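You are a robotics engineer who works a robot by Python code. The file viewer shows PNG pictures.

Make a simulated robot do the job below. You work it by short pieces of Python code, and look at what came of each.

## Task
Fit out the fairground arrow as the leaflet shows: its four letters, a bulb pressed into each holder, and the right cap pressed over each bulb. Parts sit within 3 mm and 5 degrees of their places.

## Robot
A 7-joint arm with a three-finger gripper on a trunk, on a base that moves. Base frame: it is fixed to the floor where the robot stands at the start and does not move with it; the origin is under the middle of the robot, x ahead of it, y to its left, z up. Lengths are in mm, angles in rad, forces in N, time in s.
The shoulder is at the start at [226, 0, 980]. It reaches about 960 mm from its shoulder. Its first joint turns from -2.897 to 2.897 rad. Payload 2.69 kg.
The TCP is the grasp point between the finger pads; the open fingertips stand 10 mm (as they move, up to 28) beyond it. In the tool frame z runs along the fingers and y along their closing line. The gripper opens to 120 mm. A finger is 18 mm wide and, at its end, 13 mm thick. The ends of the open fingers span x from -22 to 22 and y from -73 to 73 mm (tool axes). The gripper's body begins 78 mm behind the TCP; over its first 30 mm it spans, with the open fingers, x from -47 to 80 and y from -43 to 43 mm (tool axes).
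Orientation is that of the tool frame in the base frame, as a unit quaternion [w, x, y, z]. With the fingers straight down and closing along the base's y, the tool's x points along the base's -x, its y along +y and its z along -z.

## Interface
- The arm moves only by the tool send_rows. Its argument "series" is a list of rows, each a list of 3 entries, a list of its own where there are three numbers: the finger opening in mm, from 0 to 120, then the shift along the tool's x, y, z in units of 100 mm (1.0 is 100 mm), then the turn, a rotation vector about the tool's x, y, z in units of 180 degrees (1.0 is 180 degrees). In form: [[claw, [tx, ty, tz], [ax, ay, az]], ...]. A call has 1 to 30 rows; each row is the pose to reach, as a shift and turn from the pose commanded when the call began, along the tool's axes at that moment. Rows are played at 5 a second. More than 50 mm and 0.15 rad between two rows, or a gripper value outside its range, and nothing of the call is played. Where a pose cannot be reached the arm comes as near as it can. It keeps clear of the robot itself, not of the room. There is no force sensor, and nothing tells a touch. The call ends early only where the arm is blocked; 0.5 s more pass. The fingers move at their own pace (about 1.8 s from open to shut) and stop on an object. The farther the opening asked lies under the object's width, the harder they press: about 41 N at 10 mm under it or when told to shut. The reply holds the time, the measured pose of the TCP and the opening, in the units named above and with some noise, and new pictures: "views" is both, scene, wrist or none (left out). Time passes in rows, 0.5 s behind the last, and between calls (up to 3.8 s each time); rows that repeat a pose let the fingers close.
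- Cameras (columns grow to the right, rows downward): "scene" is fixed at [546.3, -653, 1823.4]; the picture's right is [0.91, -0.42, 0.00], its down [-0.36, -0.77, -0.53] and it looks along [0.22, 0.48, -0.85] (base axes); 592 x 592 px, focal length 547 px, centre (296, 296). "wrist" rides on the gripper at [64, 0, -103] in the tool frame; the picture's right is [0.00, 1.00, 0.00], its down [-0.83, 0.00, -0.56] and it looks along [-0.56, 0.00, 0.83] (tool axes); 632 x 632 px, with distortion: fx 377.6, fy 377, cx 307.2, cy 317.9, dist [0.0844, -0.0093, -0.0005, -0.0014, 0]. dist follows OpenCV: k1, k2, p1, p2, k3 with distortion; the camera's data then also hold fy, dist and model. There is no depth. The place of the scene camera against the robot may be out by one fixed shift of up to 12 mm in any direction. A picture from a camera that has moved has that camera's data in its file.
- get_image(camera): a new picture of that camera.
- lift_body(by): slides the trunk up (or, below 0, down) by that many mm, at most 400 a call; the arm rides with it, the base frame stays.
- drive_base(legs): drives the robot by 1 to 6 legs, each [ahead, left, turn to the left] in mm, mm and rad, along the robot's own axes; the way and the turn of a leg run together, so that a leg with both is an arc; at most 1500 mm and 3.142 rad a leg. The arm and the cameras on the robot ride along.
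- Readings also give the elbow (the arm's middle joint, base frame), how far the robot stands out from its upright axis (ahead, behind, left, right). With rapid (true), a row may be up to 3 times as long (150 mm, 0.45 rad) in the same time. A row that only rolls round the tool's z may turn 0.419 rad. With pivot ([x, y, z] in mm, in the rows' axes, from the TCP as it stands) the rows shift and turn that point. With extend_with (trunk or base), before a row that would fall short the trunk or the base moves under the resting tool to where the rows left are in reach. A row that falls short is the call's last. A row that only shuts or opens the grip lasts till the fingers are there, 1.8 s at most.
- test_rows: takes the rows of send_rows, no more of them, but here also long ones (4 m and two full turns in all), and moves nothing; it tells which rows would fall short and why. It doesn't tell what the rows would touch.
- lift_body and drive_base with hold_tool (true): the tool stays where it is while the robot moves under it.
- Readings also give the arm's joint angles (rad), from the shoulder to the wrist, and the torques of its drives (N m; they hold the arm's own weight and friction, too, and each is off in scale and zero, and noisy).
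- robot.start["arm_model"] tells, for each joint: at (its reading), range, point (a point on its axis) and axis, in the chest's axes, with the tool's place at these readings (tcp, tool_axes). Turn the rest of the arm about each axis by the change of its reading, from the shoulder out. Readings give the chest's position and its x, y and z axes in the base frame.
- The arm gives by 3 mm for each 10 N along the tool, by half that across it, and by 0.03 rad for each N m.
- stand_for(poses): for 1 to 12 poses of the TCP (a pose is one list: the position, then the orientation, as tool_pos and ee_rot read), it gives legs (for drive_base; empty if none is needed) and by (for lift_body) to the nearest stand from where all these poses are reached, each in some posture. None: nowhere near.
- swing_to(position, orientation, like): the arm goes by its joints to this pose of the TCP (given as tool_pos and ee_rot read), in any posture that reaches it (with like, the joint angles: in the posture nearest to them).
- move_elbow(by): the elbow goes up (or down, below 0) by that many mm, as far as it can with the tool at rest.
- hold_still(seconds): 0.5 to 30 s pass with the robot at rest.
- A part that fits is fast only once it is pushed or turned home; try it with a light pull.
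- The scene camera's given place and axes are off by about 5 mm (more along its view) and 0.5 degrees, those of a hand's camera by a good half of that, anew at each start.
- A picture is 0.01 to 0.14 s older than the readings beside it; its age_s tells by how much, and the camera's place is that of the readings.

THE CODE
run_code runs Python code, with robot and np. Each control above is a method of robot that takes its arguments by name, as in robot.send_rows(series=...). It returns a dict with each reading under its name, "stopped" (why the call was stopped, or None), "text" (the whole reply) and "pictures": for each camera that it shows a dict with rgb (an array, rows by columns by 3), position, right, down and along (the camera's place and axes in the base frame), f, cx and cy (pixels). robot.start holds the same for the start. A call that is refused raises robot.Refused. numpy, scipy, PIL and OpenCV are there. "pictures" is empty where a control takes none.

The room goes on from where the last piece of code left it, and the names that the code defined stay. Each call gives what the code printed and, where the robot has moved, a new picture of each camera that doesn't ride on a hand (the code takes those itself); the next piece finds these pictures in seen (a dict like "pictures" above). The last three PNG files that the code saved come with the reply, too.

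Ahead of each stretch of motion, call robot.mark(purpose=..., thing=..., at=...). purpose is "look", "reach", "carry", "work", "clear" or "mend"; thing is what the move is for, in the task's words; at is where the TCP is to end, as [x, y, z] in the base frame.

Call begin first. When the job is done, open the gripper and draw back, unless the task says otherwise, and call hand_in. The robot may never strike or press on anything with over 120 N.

Request:
begin()

```text
The code runs in /workdir/runs/start0.
clock: 0.0
tool_pos: [328.5, -299.4, 1051.2]
ee_rot: [0.0, 0.001, 1.0, 0.0]
grip_width: 120.1
joint angles: [0.098, 1.937, 0.878, 2.03, -2.257, -1.955, -2.402]
joint torques: [0.5, 12.4, -4.11, -3.45, -0.03, -0.06, -0.02]
elbow: [549.4, -59.4, 1131.8]
trunk travel left (down, up): [-557.0, 57.0]
robot x, y, heading: [-0.2, -0.9, -0.002]
stands out: [624.0, 306.0, 306.0, 380.0]
chest position: [126.8, 0.1, 979.5]
chest axes: [[1.0, 0.0, 0.0], [0.0, 1.0, 0.0], [0.0, 0.0, 1.0]]
at 0 s; pictures: scene
```

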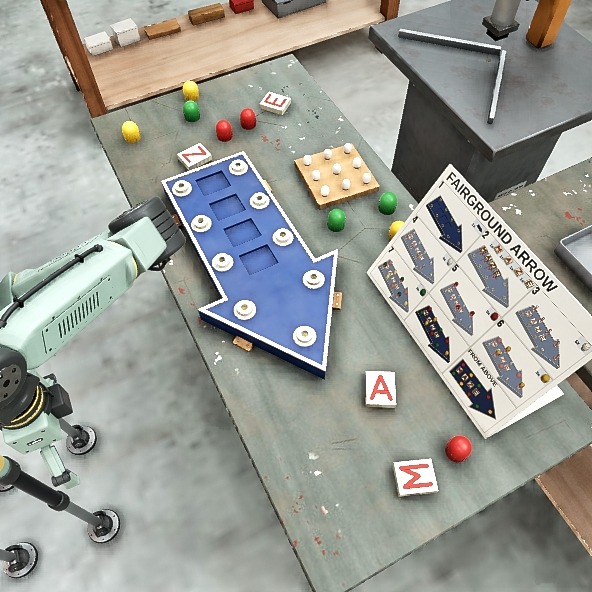

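```python
from PIL import Image
import json
print(robot.start.keys())
print(robot.start['text'] if 'text' in robot.start else '')
print(robot.start['arm_model'])
p=robot.start['pictures']['scene']
print({k:v for k,v in p.items() if k!='rgb'})
Image.fromarray(p['rgb']).resize((1776,1776),Image.LANCZOS).save('s0.png')
w=robot.get_image(camera='wrist')
print(w['text'])
pw=w['pictures']['wrist']
print({k:v for k,v in pw.items() if k!='rgb'})
Image.fromarray(pw['rgb']).save('w0.png')
Image.fromarray(p['rgb'][150:450,350:592]).resize((242*5,1500),Image.LANCZOS).save('s0l.png')
```

```text
dict_keys(['stopped', 'text', 'clock', 'tool_pos', 'ee_rot', 'grip_width', 'joint angles', 'joint torques', 'elbow', 'trunk travel left (down, up)', 'robot x, y, heading', 'stands out', 'chest position', 'chest axes', 'pictures', 'arm_model'])
clock: 0.0
tool_pos: [328.5, -299.4, 1051.2]
ee_rot: [0.0, 0.001, 1.0, 0.0]
grip_width: 120.1
joint angles: [0.098, 1.937, 0.878, 2.03, -2.257, -1.955, -2.402]
joint torques: [0.5, 12.4, -4.11, -3.45, -0.03, -0.06, -0.02]
elbow: [549.4, -59.4, 1131.8]
trunk travel left (down, up): [-557.0, 57.0]
robot x, y, heading: [-0.2, -0.9, -0.002]
stands out: [624.0, 306.0, 306.0, 380.0]
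chest position: [126.8, 0.1, 979.5]
chest axes: [[1.0, 0.0, 0.0], [0.0, 1.0, 0.0], [0.0, 0.0, 1.0]]
{'at': [0.09826, 1.93801, 0.87703, 2.03052, -2.25601, -1.95564, -2.4014], 'range': [[-2.86234, 2.86234], [-1.15192, 2.16421], [-2.56563, 2.56563], [0.03491, 2.56563], [-2.86234, 2.86234], [-2.00713, 2.00713], [-3.00197, 3.00197]], 'point': [[100.0, 0.0, 100.0], [100.0, 0.0, 0.0], [200.3, -9.9, 38.8], [423.7, -59.2, 150.3], [369.4, -145.7, 214.2], [201.9, -298.7, 306.2], [201.9, -298.7, 236.2]], 'axis': [[0.0, 0.0, -1.0], [-0.0981, -0.9952, 0.0], [0.9289, -0.0916, 0.359], [0.2119, -0.6634, -0.7176], [-0.6844, -0.625, 0.3756], [-0.6743, 0.7384, 0.0], [-0.0002, -0.0002, -1.0]], 'slides': [False, False, False, False, False, False, False], 'tcp': [201.9, -298.7, 70.8], 'tool_axes': [[-1.0, 0.0001, 0.0002], [0.0001, 1.0, -0.0002], [-0.0002, -0.0002, -1.0]]}
{'position': array([ 546.3, -653. , 1823.4]), 'right': array([ 0.9067, -0.4217,  0.    ]), 'down': array([-0.3567, -0.767 , -0.5334]), 'along': array([ 0.2249,  0.4837, -0.8459]), 'f': 546.7, 'cx': 296.0, 'cy': 296.0, 'age_s': 0.075}
taken
{'position': array([ 262.9, -298.2, 1154. ]), 'right': array([-5.4e-03,  1.0e+00,  8.0e-04]), 'down': array([0.831 , 0.0041, 0.5562]), 'along': array([ 0.5562,  0.0037, -0.831 ]), 'f': 377.6, 'cx': 307.2, 'cy': 317.9, 'fy': 377.0, 'dist': array([ 0.0844, -0.0093, -0.0005, -0.0014,  0.    ]), 'model': 'radial', 'age_s': 0.028}
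at 0 s; pictures: s0.png, w0.png, s0l.png
```

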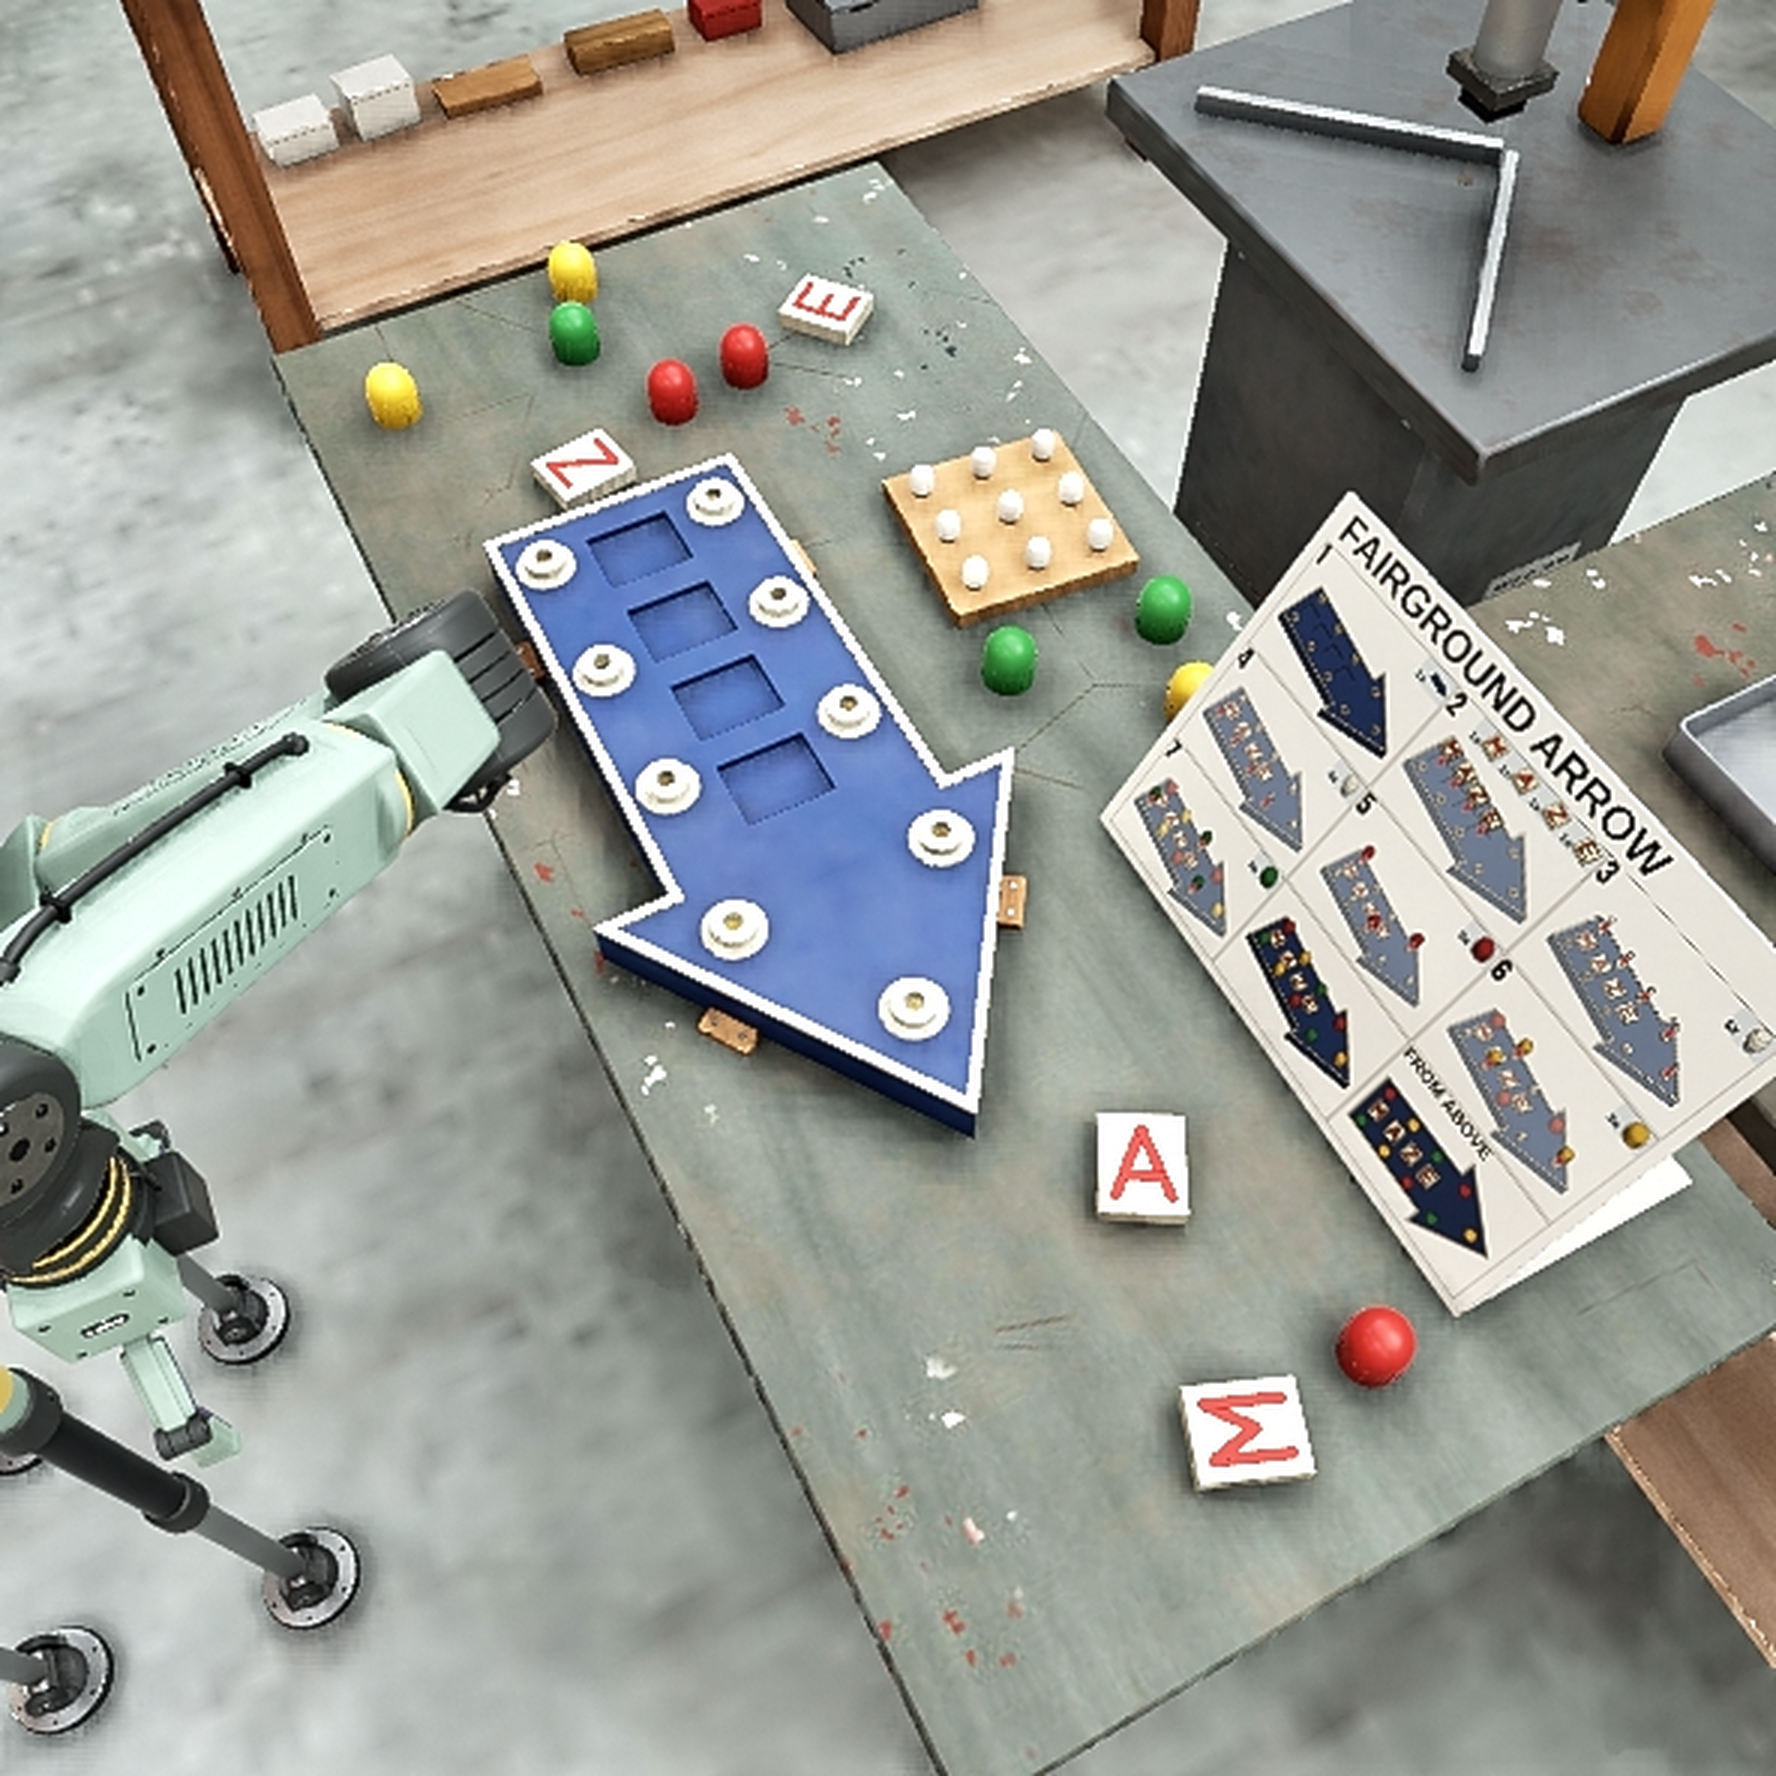

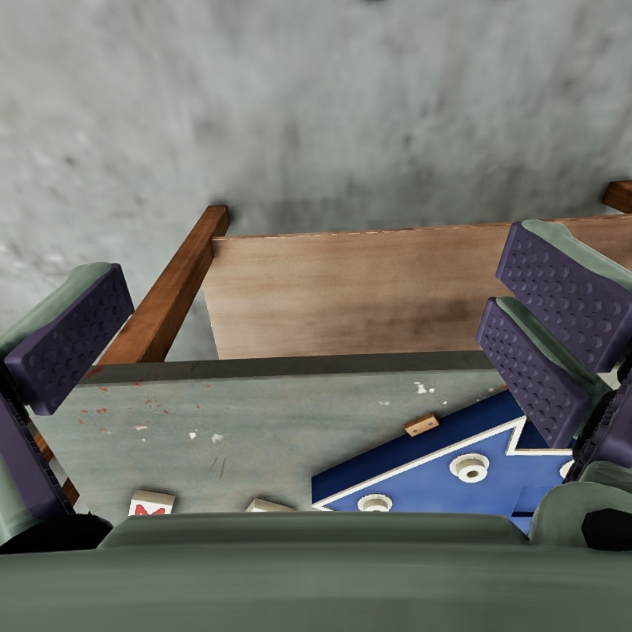

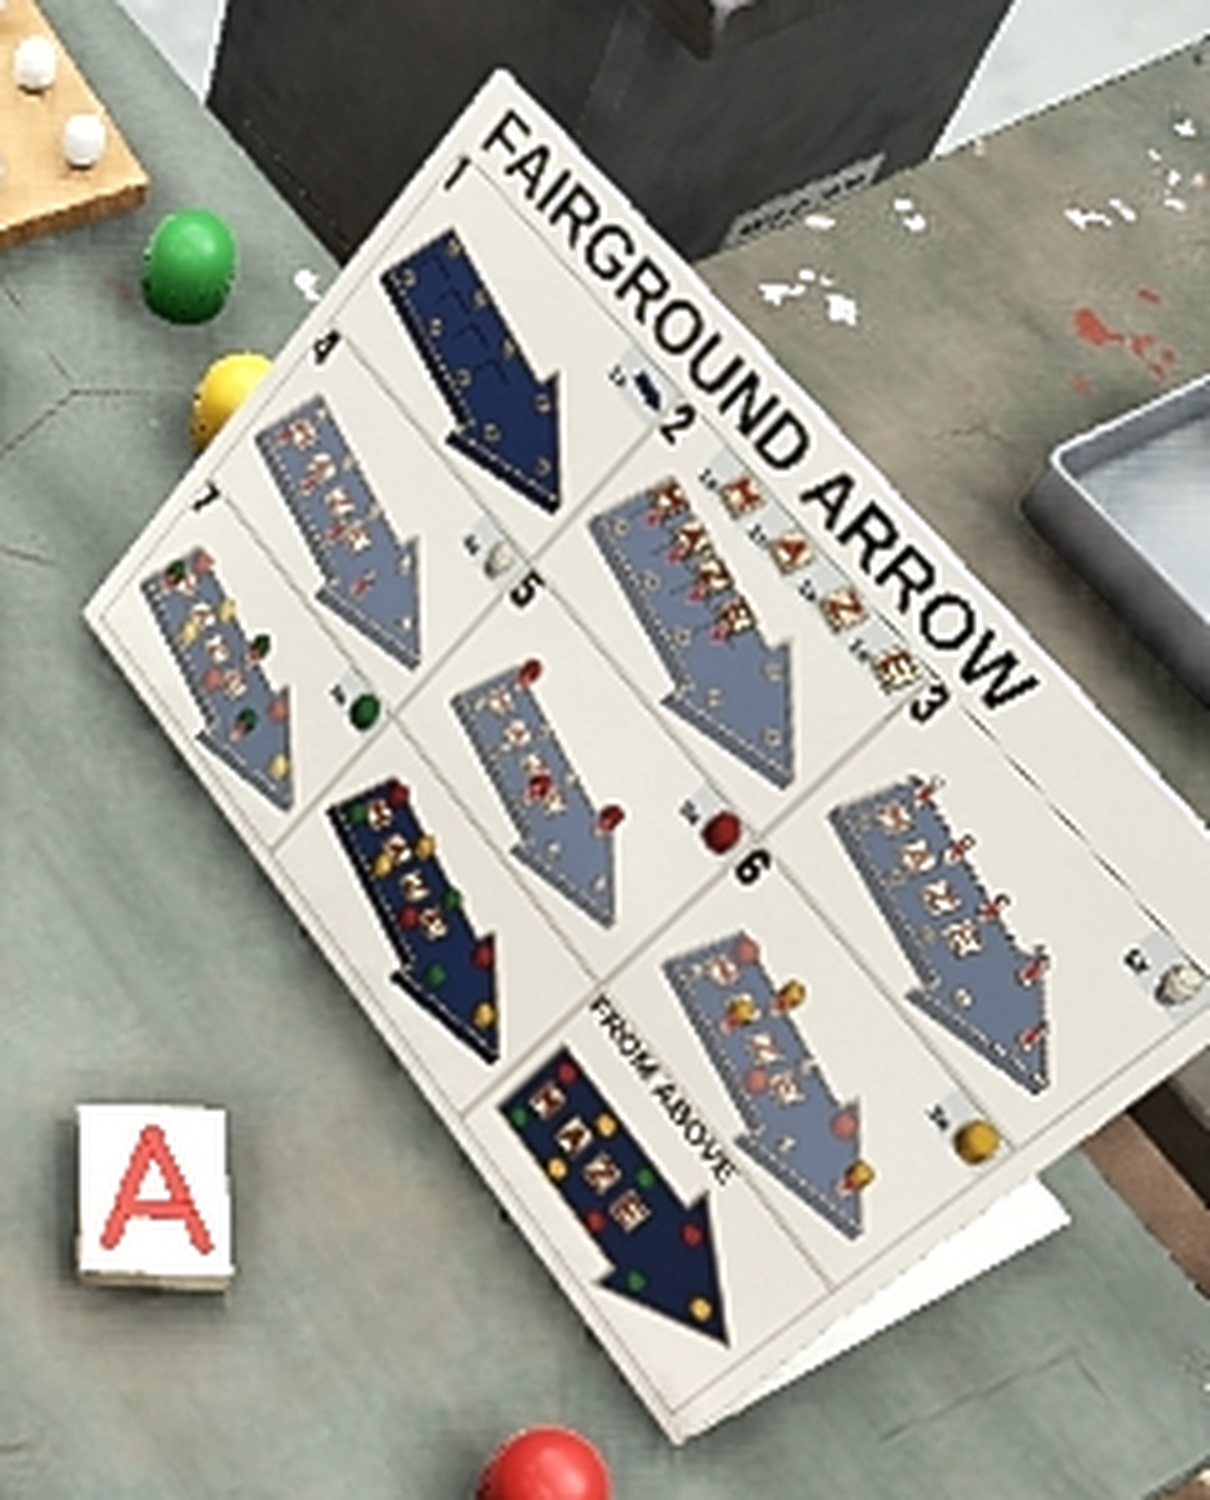

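```python
import cv2
ims=[]
for i in range(12):
    r=robot.get_image(camera='scene'); ims.append(r['pictures']['scene']['rgb'].astype(float))
print(r['text'], r.get('clock'))
S0=np.mean(ims,0); print(np.std(ims,0).mean())
SC={k:v for k,v in r['pictures']['scene'].items() if k!='rgb'}
print(SC)
S0u=S0.clip(0,255).astype(np.uint8)
# leaflet corners
src=np.float32([[350+500/5,150+68/5],[611,339],[350+678/5,150+1443/5],[350+83/5,150+612/5]])-0.5
dst=np.float32([[0,0],[1800,0],[1800,1300],[0,1300]])
H=cv2.getPerspectiveTransform(src,dst)
L=cv2.warpPerspective(S0u,H,(1800,1300),flags=cv2.INTER_CUBIC)
Image.fromarray(L).save('leaf.png')
Image.fromarray(S0u[130:400,140:370]).resize((230*6,270*6),Image.BICUBIC).save('arrow.png')
```

```text
taken None
0.7558894971682728
{'position': array([ 546.3, -653. , 1823.4]), 'right': array([ 0.9067, -0.4217,  0.    ]), 'down': array([-0.3567, -0.767 , -0.5334]), 'along': array([ 0.2249,  0.4837, -0.8459]), 'f': 546.7, 'cx': 296.0, 'cy': 296.0, 'age_s': 0.075}
at 0 s; pictures: leaf.png, arrow.png
```

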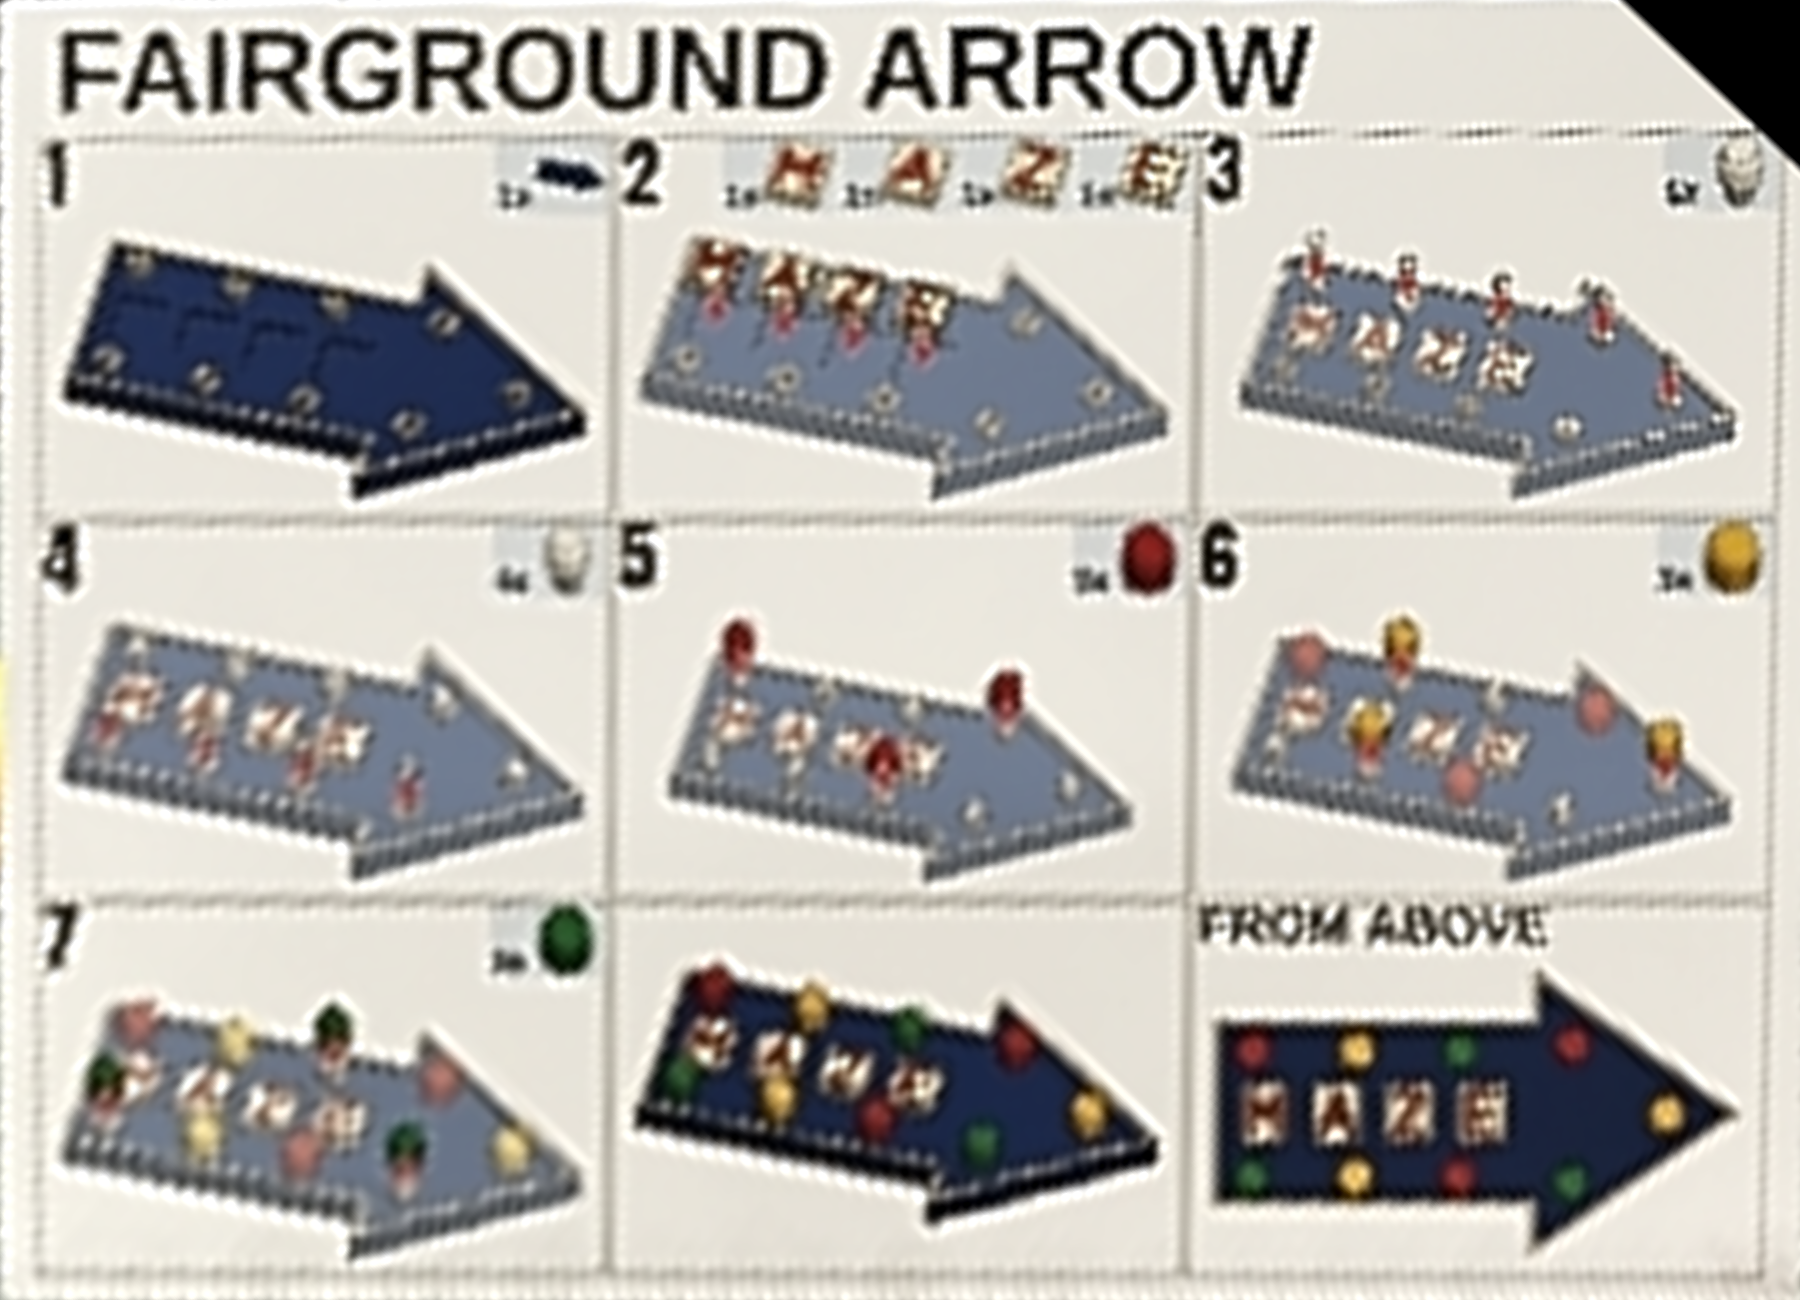

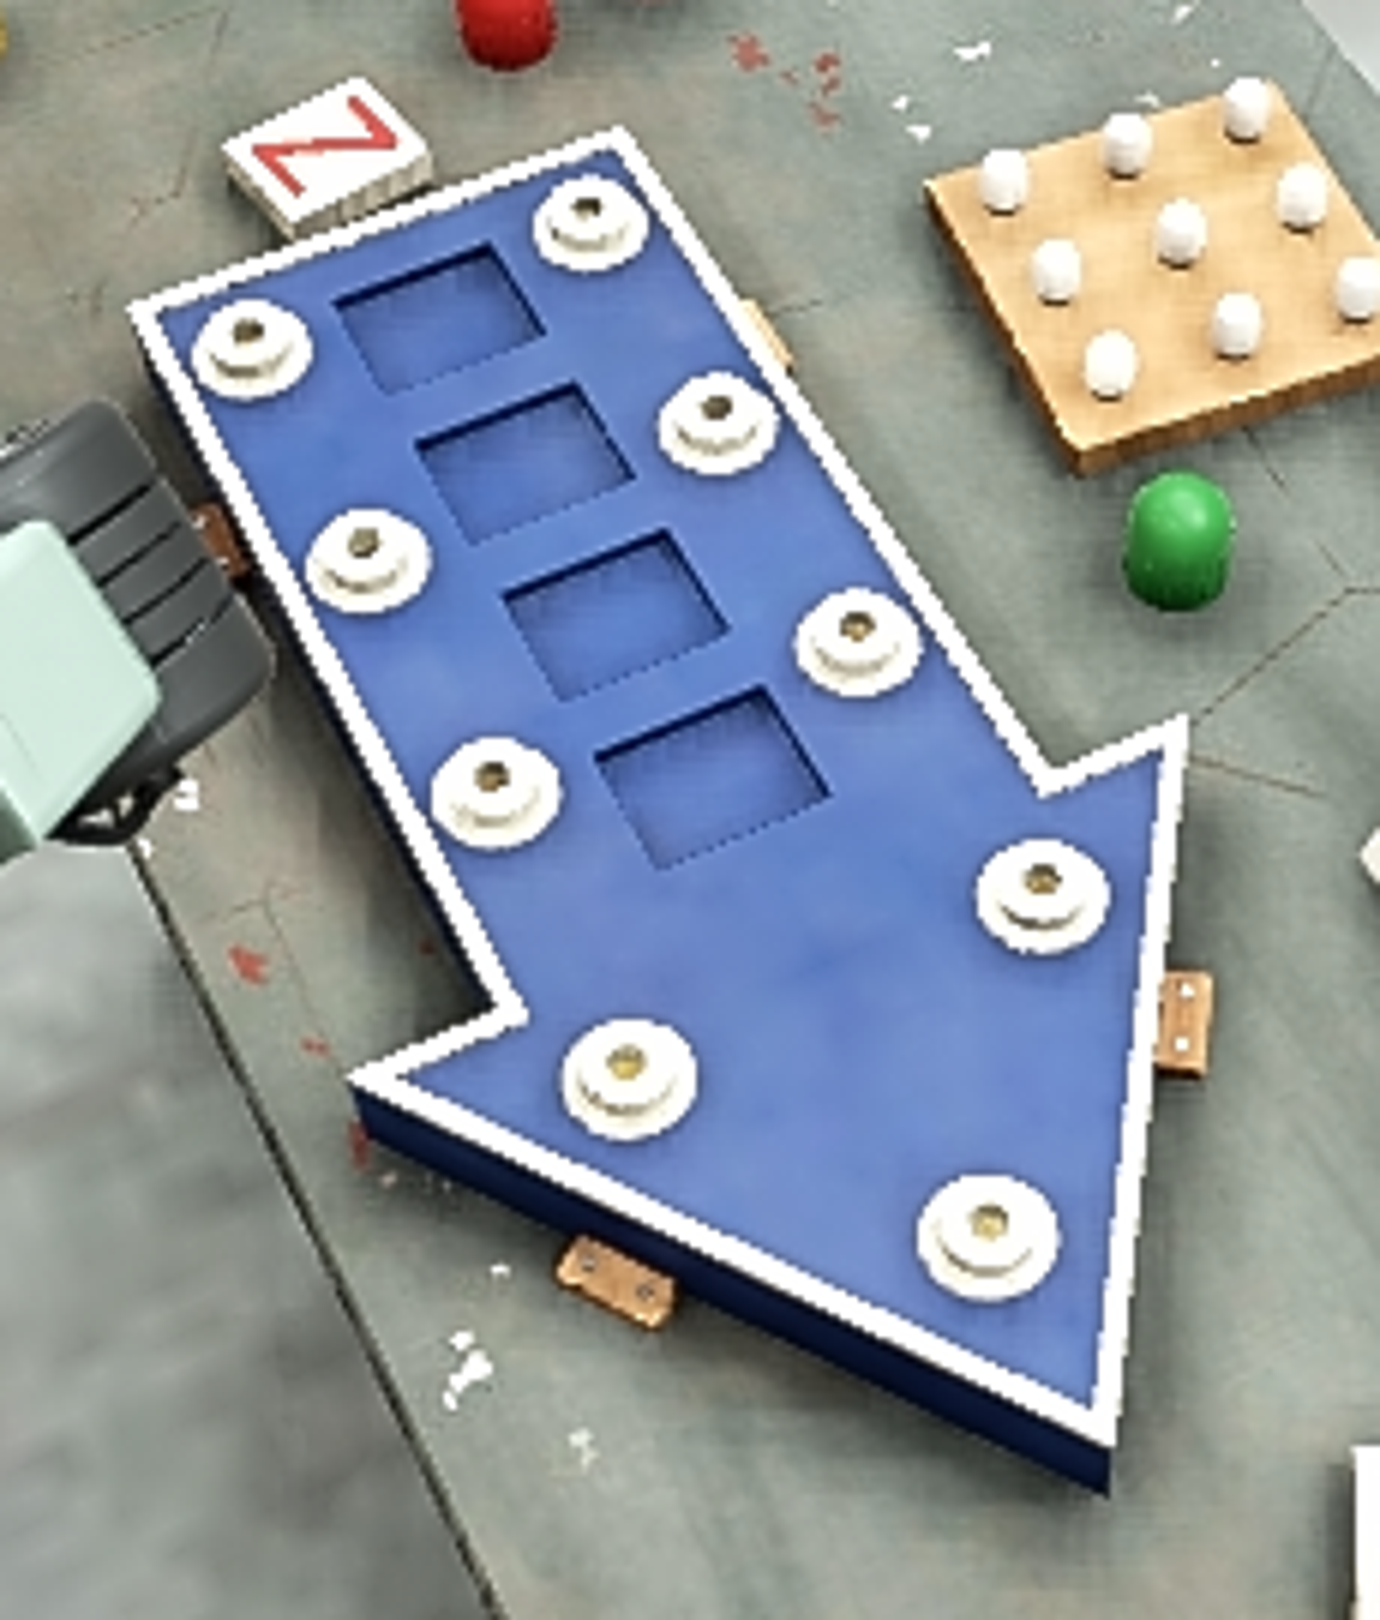

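```python
from scipy.spatial.transform import Rotation as Rot
np.set_printoptions(precision=2,suppress=True,linewidth=160)
def camR(c): 
    R=np.array([c['right'],c['down'],c['along']],float).T
    U,_,Vt=np.linalg.svd(R); return U@Vt
def KD(c):
    K=np.array([[c['f'],0,c['cx']],[0,c.get('fy',c['f']),c['cy']],[0,0,1.]])
    D=np.array(c.get('dist',np.zeros(5)),float); return K,D
def ray(c,uv):
    K,D=KD(c)
    n=cv2.undistortPointsIter(np.array(uv,float).reshape(-1,1,2),K,D,None,None,(cv2.TERM_CRITERIA_COUNT|cv2.TERM_CRITERIA_EPS,50,1e-10)).reshape(-1,2)
    d=np.c_[n,np.ones(len(n))]@camR(c).T
    d/=np.linalg.norm(d,axis=1)[:,None]
    return d if np.ndim(uv)>1 else d[0]
def onz(c,uv,z):
    d=ray(c,uv); o=np.array(c['position'])
    t=(z-o[2])/d[...,2]
    return o+d*np.asarray(t)[...,None]
def proj(c,P):
    K,D=KD(c); P=np.array(P,float)
    q=(P.reshape(-1,3)-c['position'])@camR(c)
    x=q[:,0]/q[:,2]; y=q[:,1]/q[:,2]; r2=x*x+y*y
    k=1+D[0]*r2+D[1]*r2*r2+D[4]*r2**3
    xd=x*k+2*D[2]*x*y+D[3]*(r2+2*x*x); yd=y*k+D[2]*(r2+2*y*y)+2*D[3]*x*y
    uv=np.c_[K[0,0]*xd+K[0,2],K[1,1]*yd+K[1,2]]
    return uv if P.ndim>1 else uv[0]
def tri(obs):
    A=np.zeros((3,3));b=np.zeros(3)
    for c,uv in obs:
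        d=ray(c,uv);M=np.eye(3)-np.outer(d,d);A+=M;b+=M@c['position']
    P=np.linalg.solve(A,b)
    return P,[proj(c,P)-uv for c,uv in obs]
def grab(cam='wrist',n=4):
    ps=[robot.get_image(camera=cam)['pictures'][cam] for i in range(n)]
    c=dict(ps[-1]); c['rgb']=np.mean([p['rgb'] for p in ps],0).round().astype(np.uint8)
    for k in ['position','right','down','along']: c[k]=np.mean([p[k] for p in ps],0)
    c['spread']=np.std([p['position'] for p in ps],0)
    return c
def crop(c,x0,y0,x1,y1,s,name,pts=None,grid=True):
    im=c['rgb'] if isinstance(c,dict) else c
    x0=max(0,int(x0));y0=max(0,int(y0));x1=min(im.shape[1],int(x1));y1=min(im.shape[0],int(y1))
    z=cv2.resize(im[y0:y1,x0:x1],None,fx=s,fy=s,interpolation=cv2.INTER_CUBIC)
    z=np.ascontiguousarray(z)
    if grid:
        st=10 if s>=5 else (20 if s>=3 else 50)
        for x in range((x0//st+1)*st,x1,st):
            X=int((x-x0+.5)*s); cv2.line(z,(X,0),(X,8),(255,255,0),1); cv2.putText(z,str(x),(X-14,22),0,0.45,(255,255,0),1)
        for y in range((y0//st+1)*st,y1,st):
            Y=int((y-y0+.5)*s); cv2.line(z,(0,Y),(8,Y),(255,255,0),1); cv2.putText(z,str(y),(10,Y+4),0,0.45,(255,255,0),1)
    if pts is not None:
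        for p in np.array(pts).reshape(-1,2):
            cv2.circle(z,(int(round((p[0]-x0+.5)*s-.5)),int(round((p[1]-y0+.5)*s-.5))),1 if len(np.array(pts).reshape(-1,2))>30 else 3,(255,0,255),-1)
    if name: Image.fromarray(z).save(name)
    return z
SC['rgb']=S0u
W0=grab(n=8); print(W0['spread'],W0['position'])
crop(W0,290,380,580,530,6,'a.png');
crop(W0,60,340,330,530,6,'b.png');
```

```text
[0. 0. 0.] [ 262.9 -298.2 1154. ]
at 0 s; pictures: a.png, b.png
```

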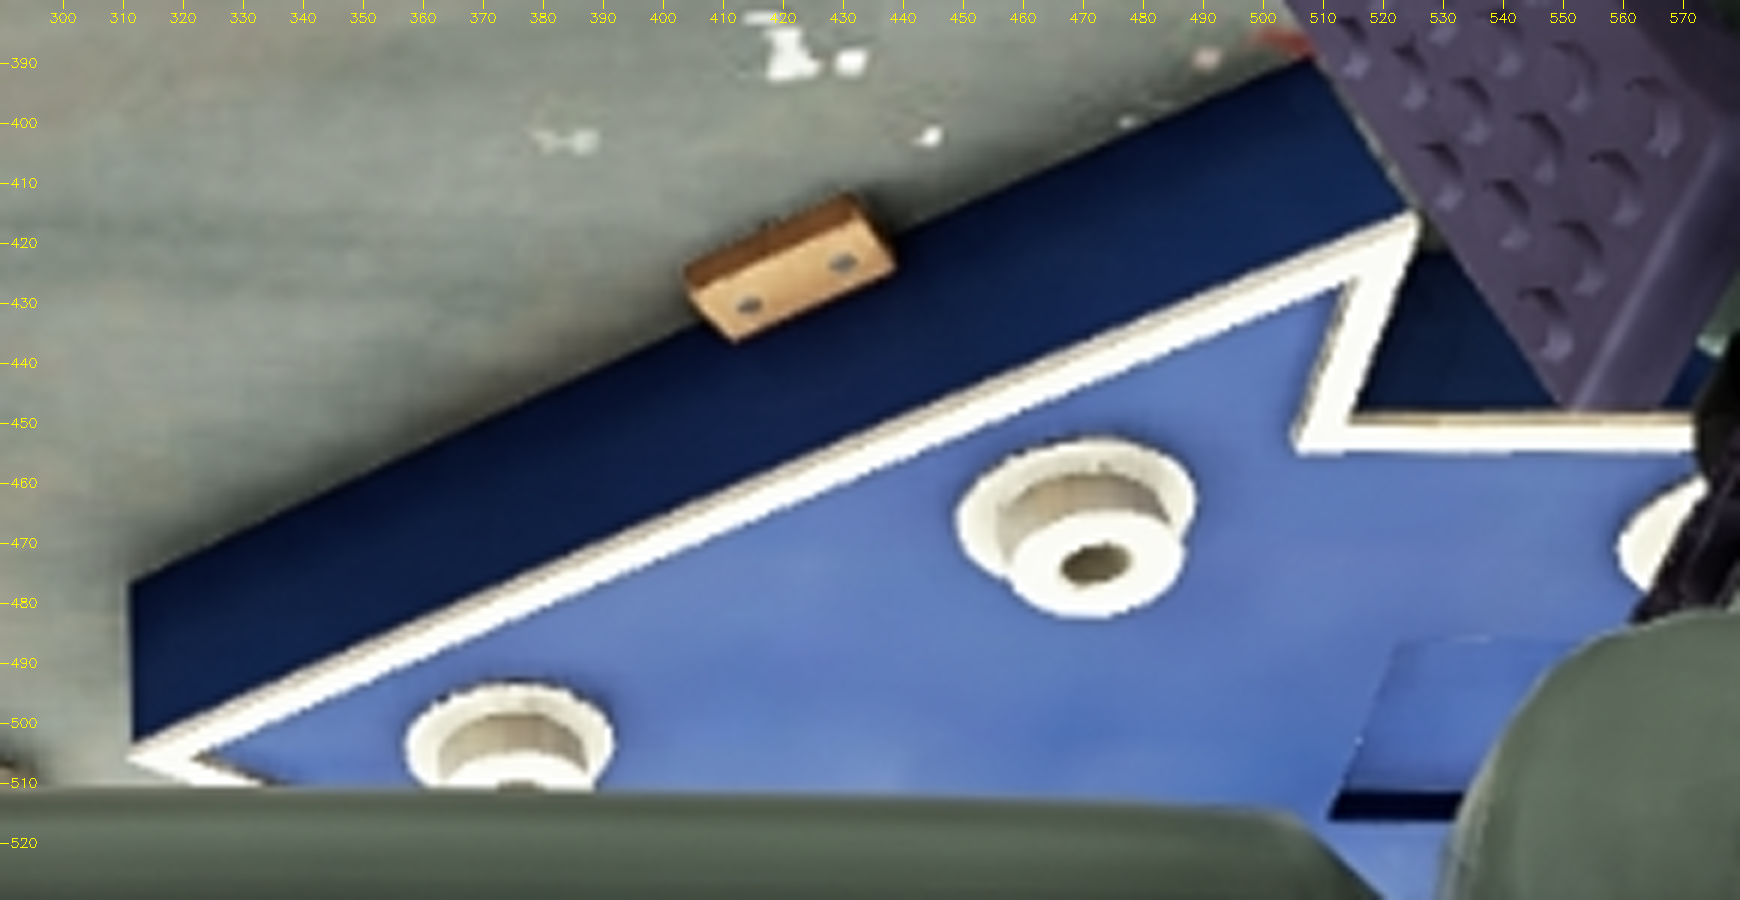

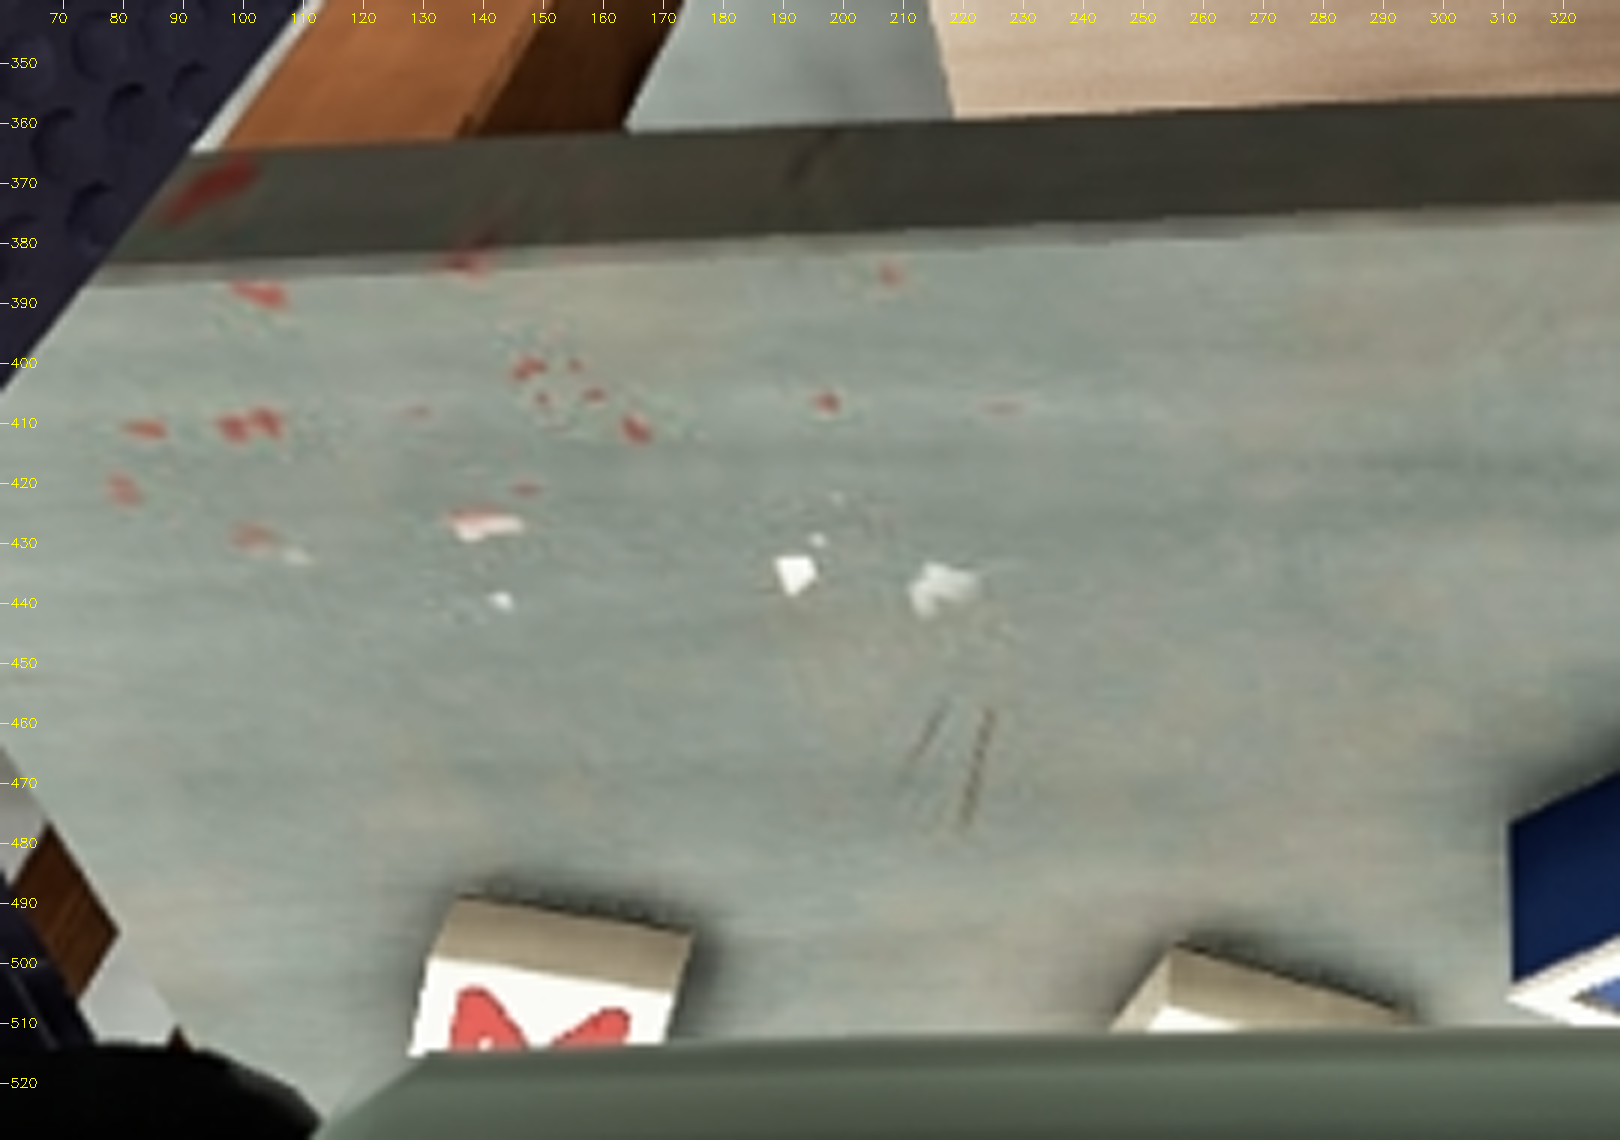

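```python
def ac(x,y): return np.array([140+(x+.5)/6-.5,130+(y+.5)/6-.5])
def s3(x,y): return np.array([(x+.5)/3-.5,(y+.5)/3-.5])
pairs={'hole':(ac(626,1063),(472,473.4)),'tiptop':(ac(1113,1445),(311,505.5)),'tipbot':(ac(1110,1497),(311,476.5)),
'barb':(ac(347,1077),(526,416.5)),'fleck':(ac(499,1270),(444.5,402)),'fleck2':(s3(952,1419),(192,435)),'screw':(ac(588,1265),(430,423.3)),'screw2':(ac(645,1291),(414.3,430.2)),
'Mcorner':(s3(1195,1481),(131,499)),'Mcorner2':(s3(1178,1385),(171.5,505))}
for k,(a,b) in pairs.items():
    P,res=tri([(SC,a),(W0,np.array(b))]); print(k,P,res)
```

```text
hole [694.11 -85.52 860.91] [array([0.79, 1.64]), array([3.27, 1.31])]
tiptop [ 780.78 -283.97  856.26] [array([0.62, 3.32]), array([4.11, 2.42])]
tipbot [ 782.09 -283.34  811.85] [array([0.55, 3.35]), array([3.97, 2.28])]
barb [606.91 -39.64 845.04] [array([0.72, 1.23]), array([3.06, 0.82])]
fleck [ 630.71 -112.36  803.17] [array([0.85, 2.29]), array([4.09, 1.5 ])]
fleck2 [ 684.72 -443.1   816.09] [array([-0.45,  4.84]), array([5.3 , 3.31])]
screw [ 658.2  -129.55  814.84] [array([0.8 , 2.25]), array([3.84, 1.55])]
screw2 [ 672.01 -147.67  815.19] [array([0.79, 2.43]), array([3.93, 1.69])]
Mcorner [ 793.18 -538.67  837.2 ] [array([-0.38,  5.31]), array([5.31, 3.14])]
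Mcorner2 [ 813.25 -486.54  835.53] [array([-0.07,  4.94]), array([4.93, 3.01])]
at 0 s; pictures: none, as the robot has not moved
```

```python
zt=805
rough={}
for k,(x,y,z) in dict(M=(1245,1428,823),A=(1142,1163,823),Z=(583,465,823),E=(826,303,823),
 r1=(1377,1347,830),r2=(673,392,830),r3=(744,357,830),y1=(394,396,830),y2=(572,273,830),y3=(1193,692,830),g1=(574,334,830),g2=(1008,660,830),g3=(1163,610,830),
 b00=(921,480,840),b01=(983,462,840),b02=(1044,444,840),b10=(947,525,840),b11=(1010,506,840),b12=(1071,488,840),b20=(974,572,840),b21=(1038,552,840),b22=(1100,534,840),
 hT1=(713,494,860),hT2=(778,594,860),hT3=(848,703,860),hT4=(941,830,860),hT5=(914,1001,860),hB1=(544,556,860),hB2=(602,662,860),hB3=(666,778,860),hB4=(733,921,860),
 p1=(640,549,845),p2=(682,622,845),p3=(728,697,845),p4=(776,779,845),
 leafBL=(1100,817,805),leafBR=(1457,1315,805),leafback=(1692,1180,805),tabNL=(272,352,805),tabFL=(880,162,805),tabN=(940,1770,805),tabFR=(1776,1330,805)).items():
    rough[k]=onz(SC,s3(x,y),z); print(k,rough[k])
for z in (950,1000,1050,1100): print(z,onz(SC,s3(1350,490),z),onz(SC,(611,339),z))
# top-down rectification
def topview(c,z,x0,x1,y0,y1,s,name):
    xs=np.arange(x1,x0,-1/s); ys=np.arange(y1,y0,-1/s)
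    X,Y=np.meshgrid(xs,ys,indexing='ij')
    uv=proj(c,np.c_[X.ravel(),Y.ravel(),np.full(X.size,z)]).reshape(X.shape+(2,)).astype(np.float32)
    im=cv2.remap(c['rgb'],uv[...,0],uv[...,1],cv2.INTER_CUBIC)
    st=100 if s<3 else 20
    for x in range(int(np.ceil(x0/st))*st,int(x1),st):
        r_=int((x1-x)*s); cv2.line(im,(0,r_),(10,r_),(255,255,0),1); cv2.putText(im,str(x),(12,r_+4),0,.45,(255,255,0),1)
    for y in range(int(np.ceil(y0/st))*st,int(y1),st):
        c_=int((y1-y)*s); cv2.line(im,(c_,0),(c_,10),(255,255,0),1); cv2.putText(im,str(y),(c_-14,24),0,.45,(255,255,0),1)
    if name: Image.fromarray(im).save(name)
    return im
topview(SC,823,500,1300,-750,800,1.2,'top.png');
```

```text
M [ 844.61 -515.78  823.  ]
A [ 872.85 -342.2   823.  ]
Z [755.37 421.79 823.  ]
E [1031.06  528.48  823.  ]
r1 [ 940.83 -509.2   830.  ]
r2 [856.4  467.27 830.  ]
r3 [930.84 483.43 830.  ]
y1 [631.03 566.39 830.  ]
y2 [828.89 660.04 830.  ]
y3 [1100.09  -20.69  830.  ]
g1 [802.31 577.53 830.  ]
g2 [984.81  68.37 830.  ]
g3 [1121.29   62.23  830.  ]
b00 [1003.69  266.73  840.  ]
b01 [1060.6   263.88  840.  ]
b02 [1117.69  261.34  840.  ]
b10 [1000.69  210.74  840.  ]
b11 [1057.71  208.17  840.  ]
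b12 [1113.62  205.23  840.  ]
b20 [997.57 154.68 840.  ]
b21 [1054.63  152.33  840.  ]
b22 [1110.12  148.65  840.  ]
hT1 [833.03 305.33 860.  ]
hT2 [838.83 182.23 860.  ]
hT3 [844.01  59.92 860.  ]
hT4 [856.87 -72.78 860.  ]
hT5 [ 780.38 -189.09  860.  ]
hB1 [685.54 298.02 860.  ]
hB2 [690.57 175.09 860.  ]
hB3 [695.93  52.39 860.  ]
hB4 [694.49 -80.54 860.  ]
p1 [760.8  287.33 845.  ]
p2 [763.55 199.99 845.  ]
p3 [768.18 114.86 845.  ]
p4 [771.38  28.37 845.  ]
leafBL [988.63 -79.59 805.  ]
leafBR [1007.99 -509.82  805.  ]
leafback [1202.02 -500.2   805.  ]
tabNL [547.2  702.54 805.  ]
tabFL [1178.05  727.22  805.  ]
tabN [ 601.61 -600.34  805.  ]
tabFR [1183.91 -602.18  805.  ]
950 [1237.3   19.9  950. ] [1253.92 -475.57  950.  ]
1000 [1197.74  -18.62 1000.  ] [1213.41 -485.73 1000.  ]
1050 [1158.19  -57.14 1050.  ] [1172.9  -495.88 1050.  ]
1100 [1118.63  -95.66 1100.  ] [1132.39 -506.04 1100.  ]
at 0 s; pictures: top.png
```

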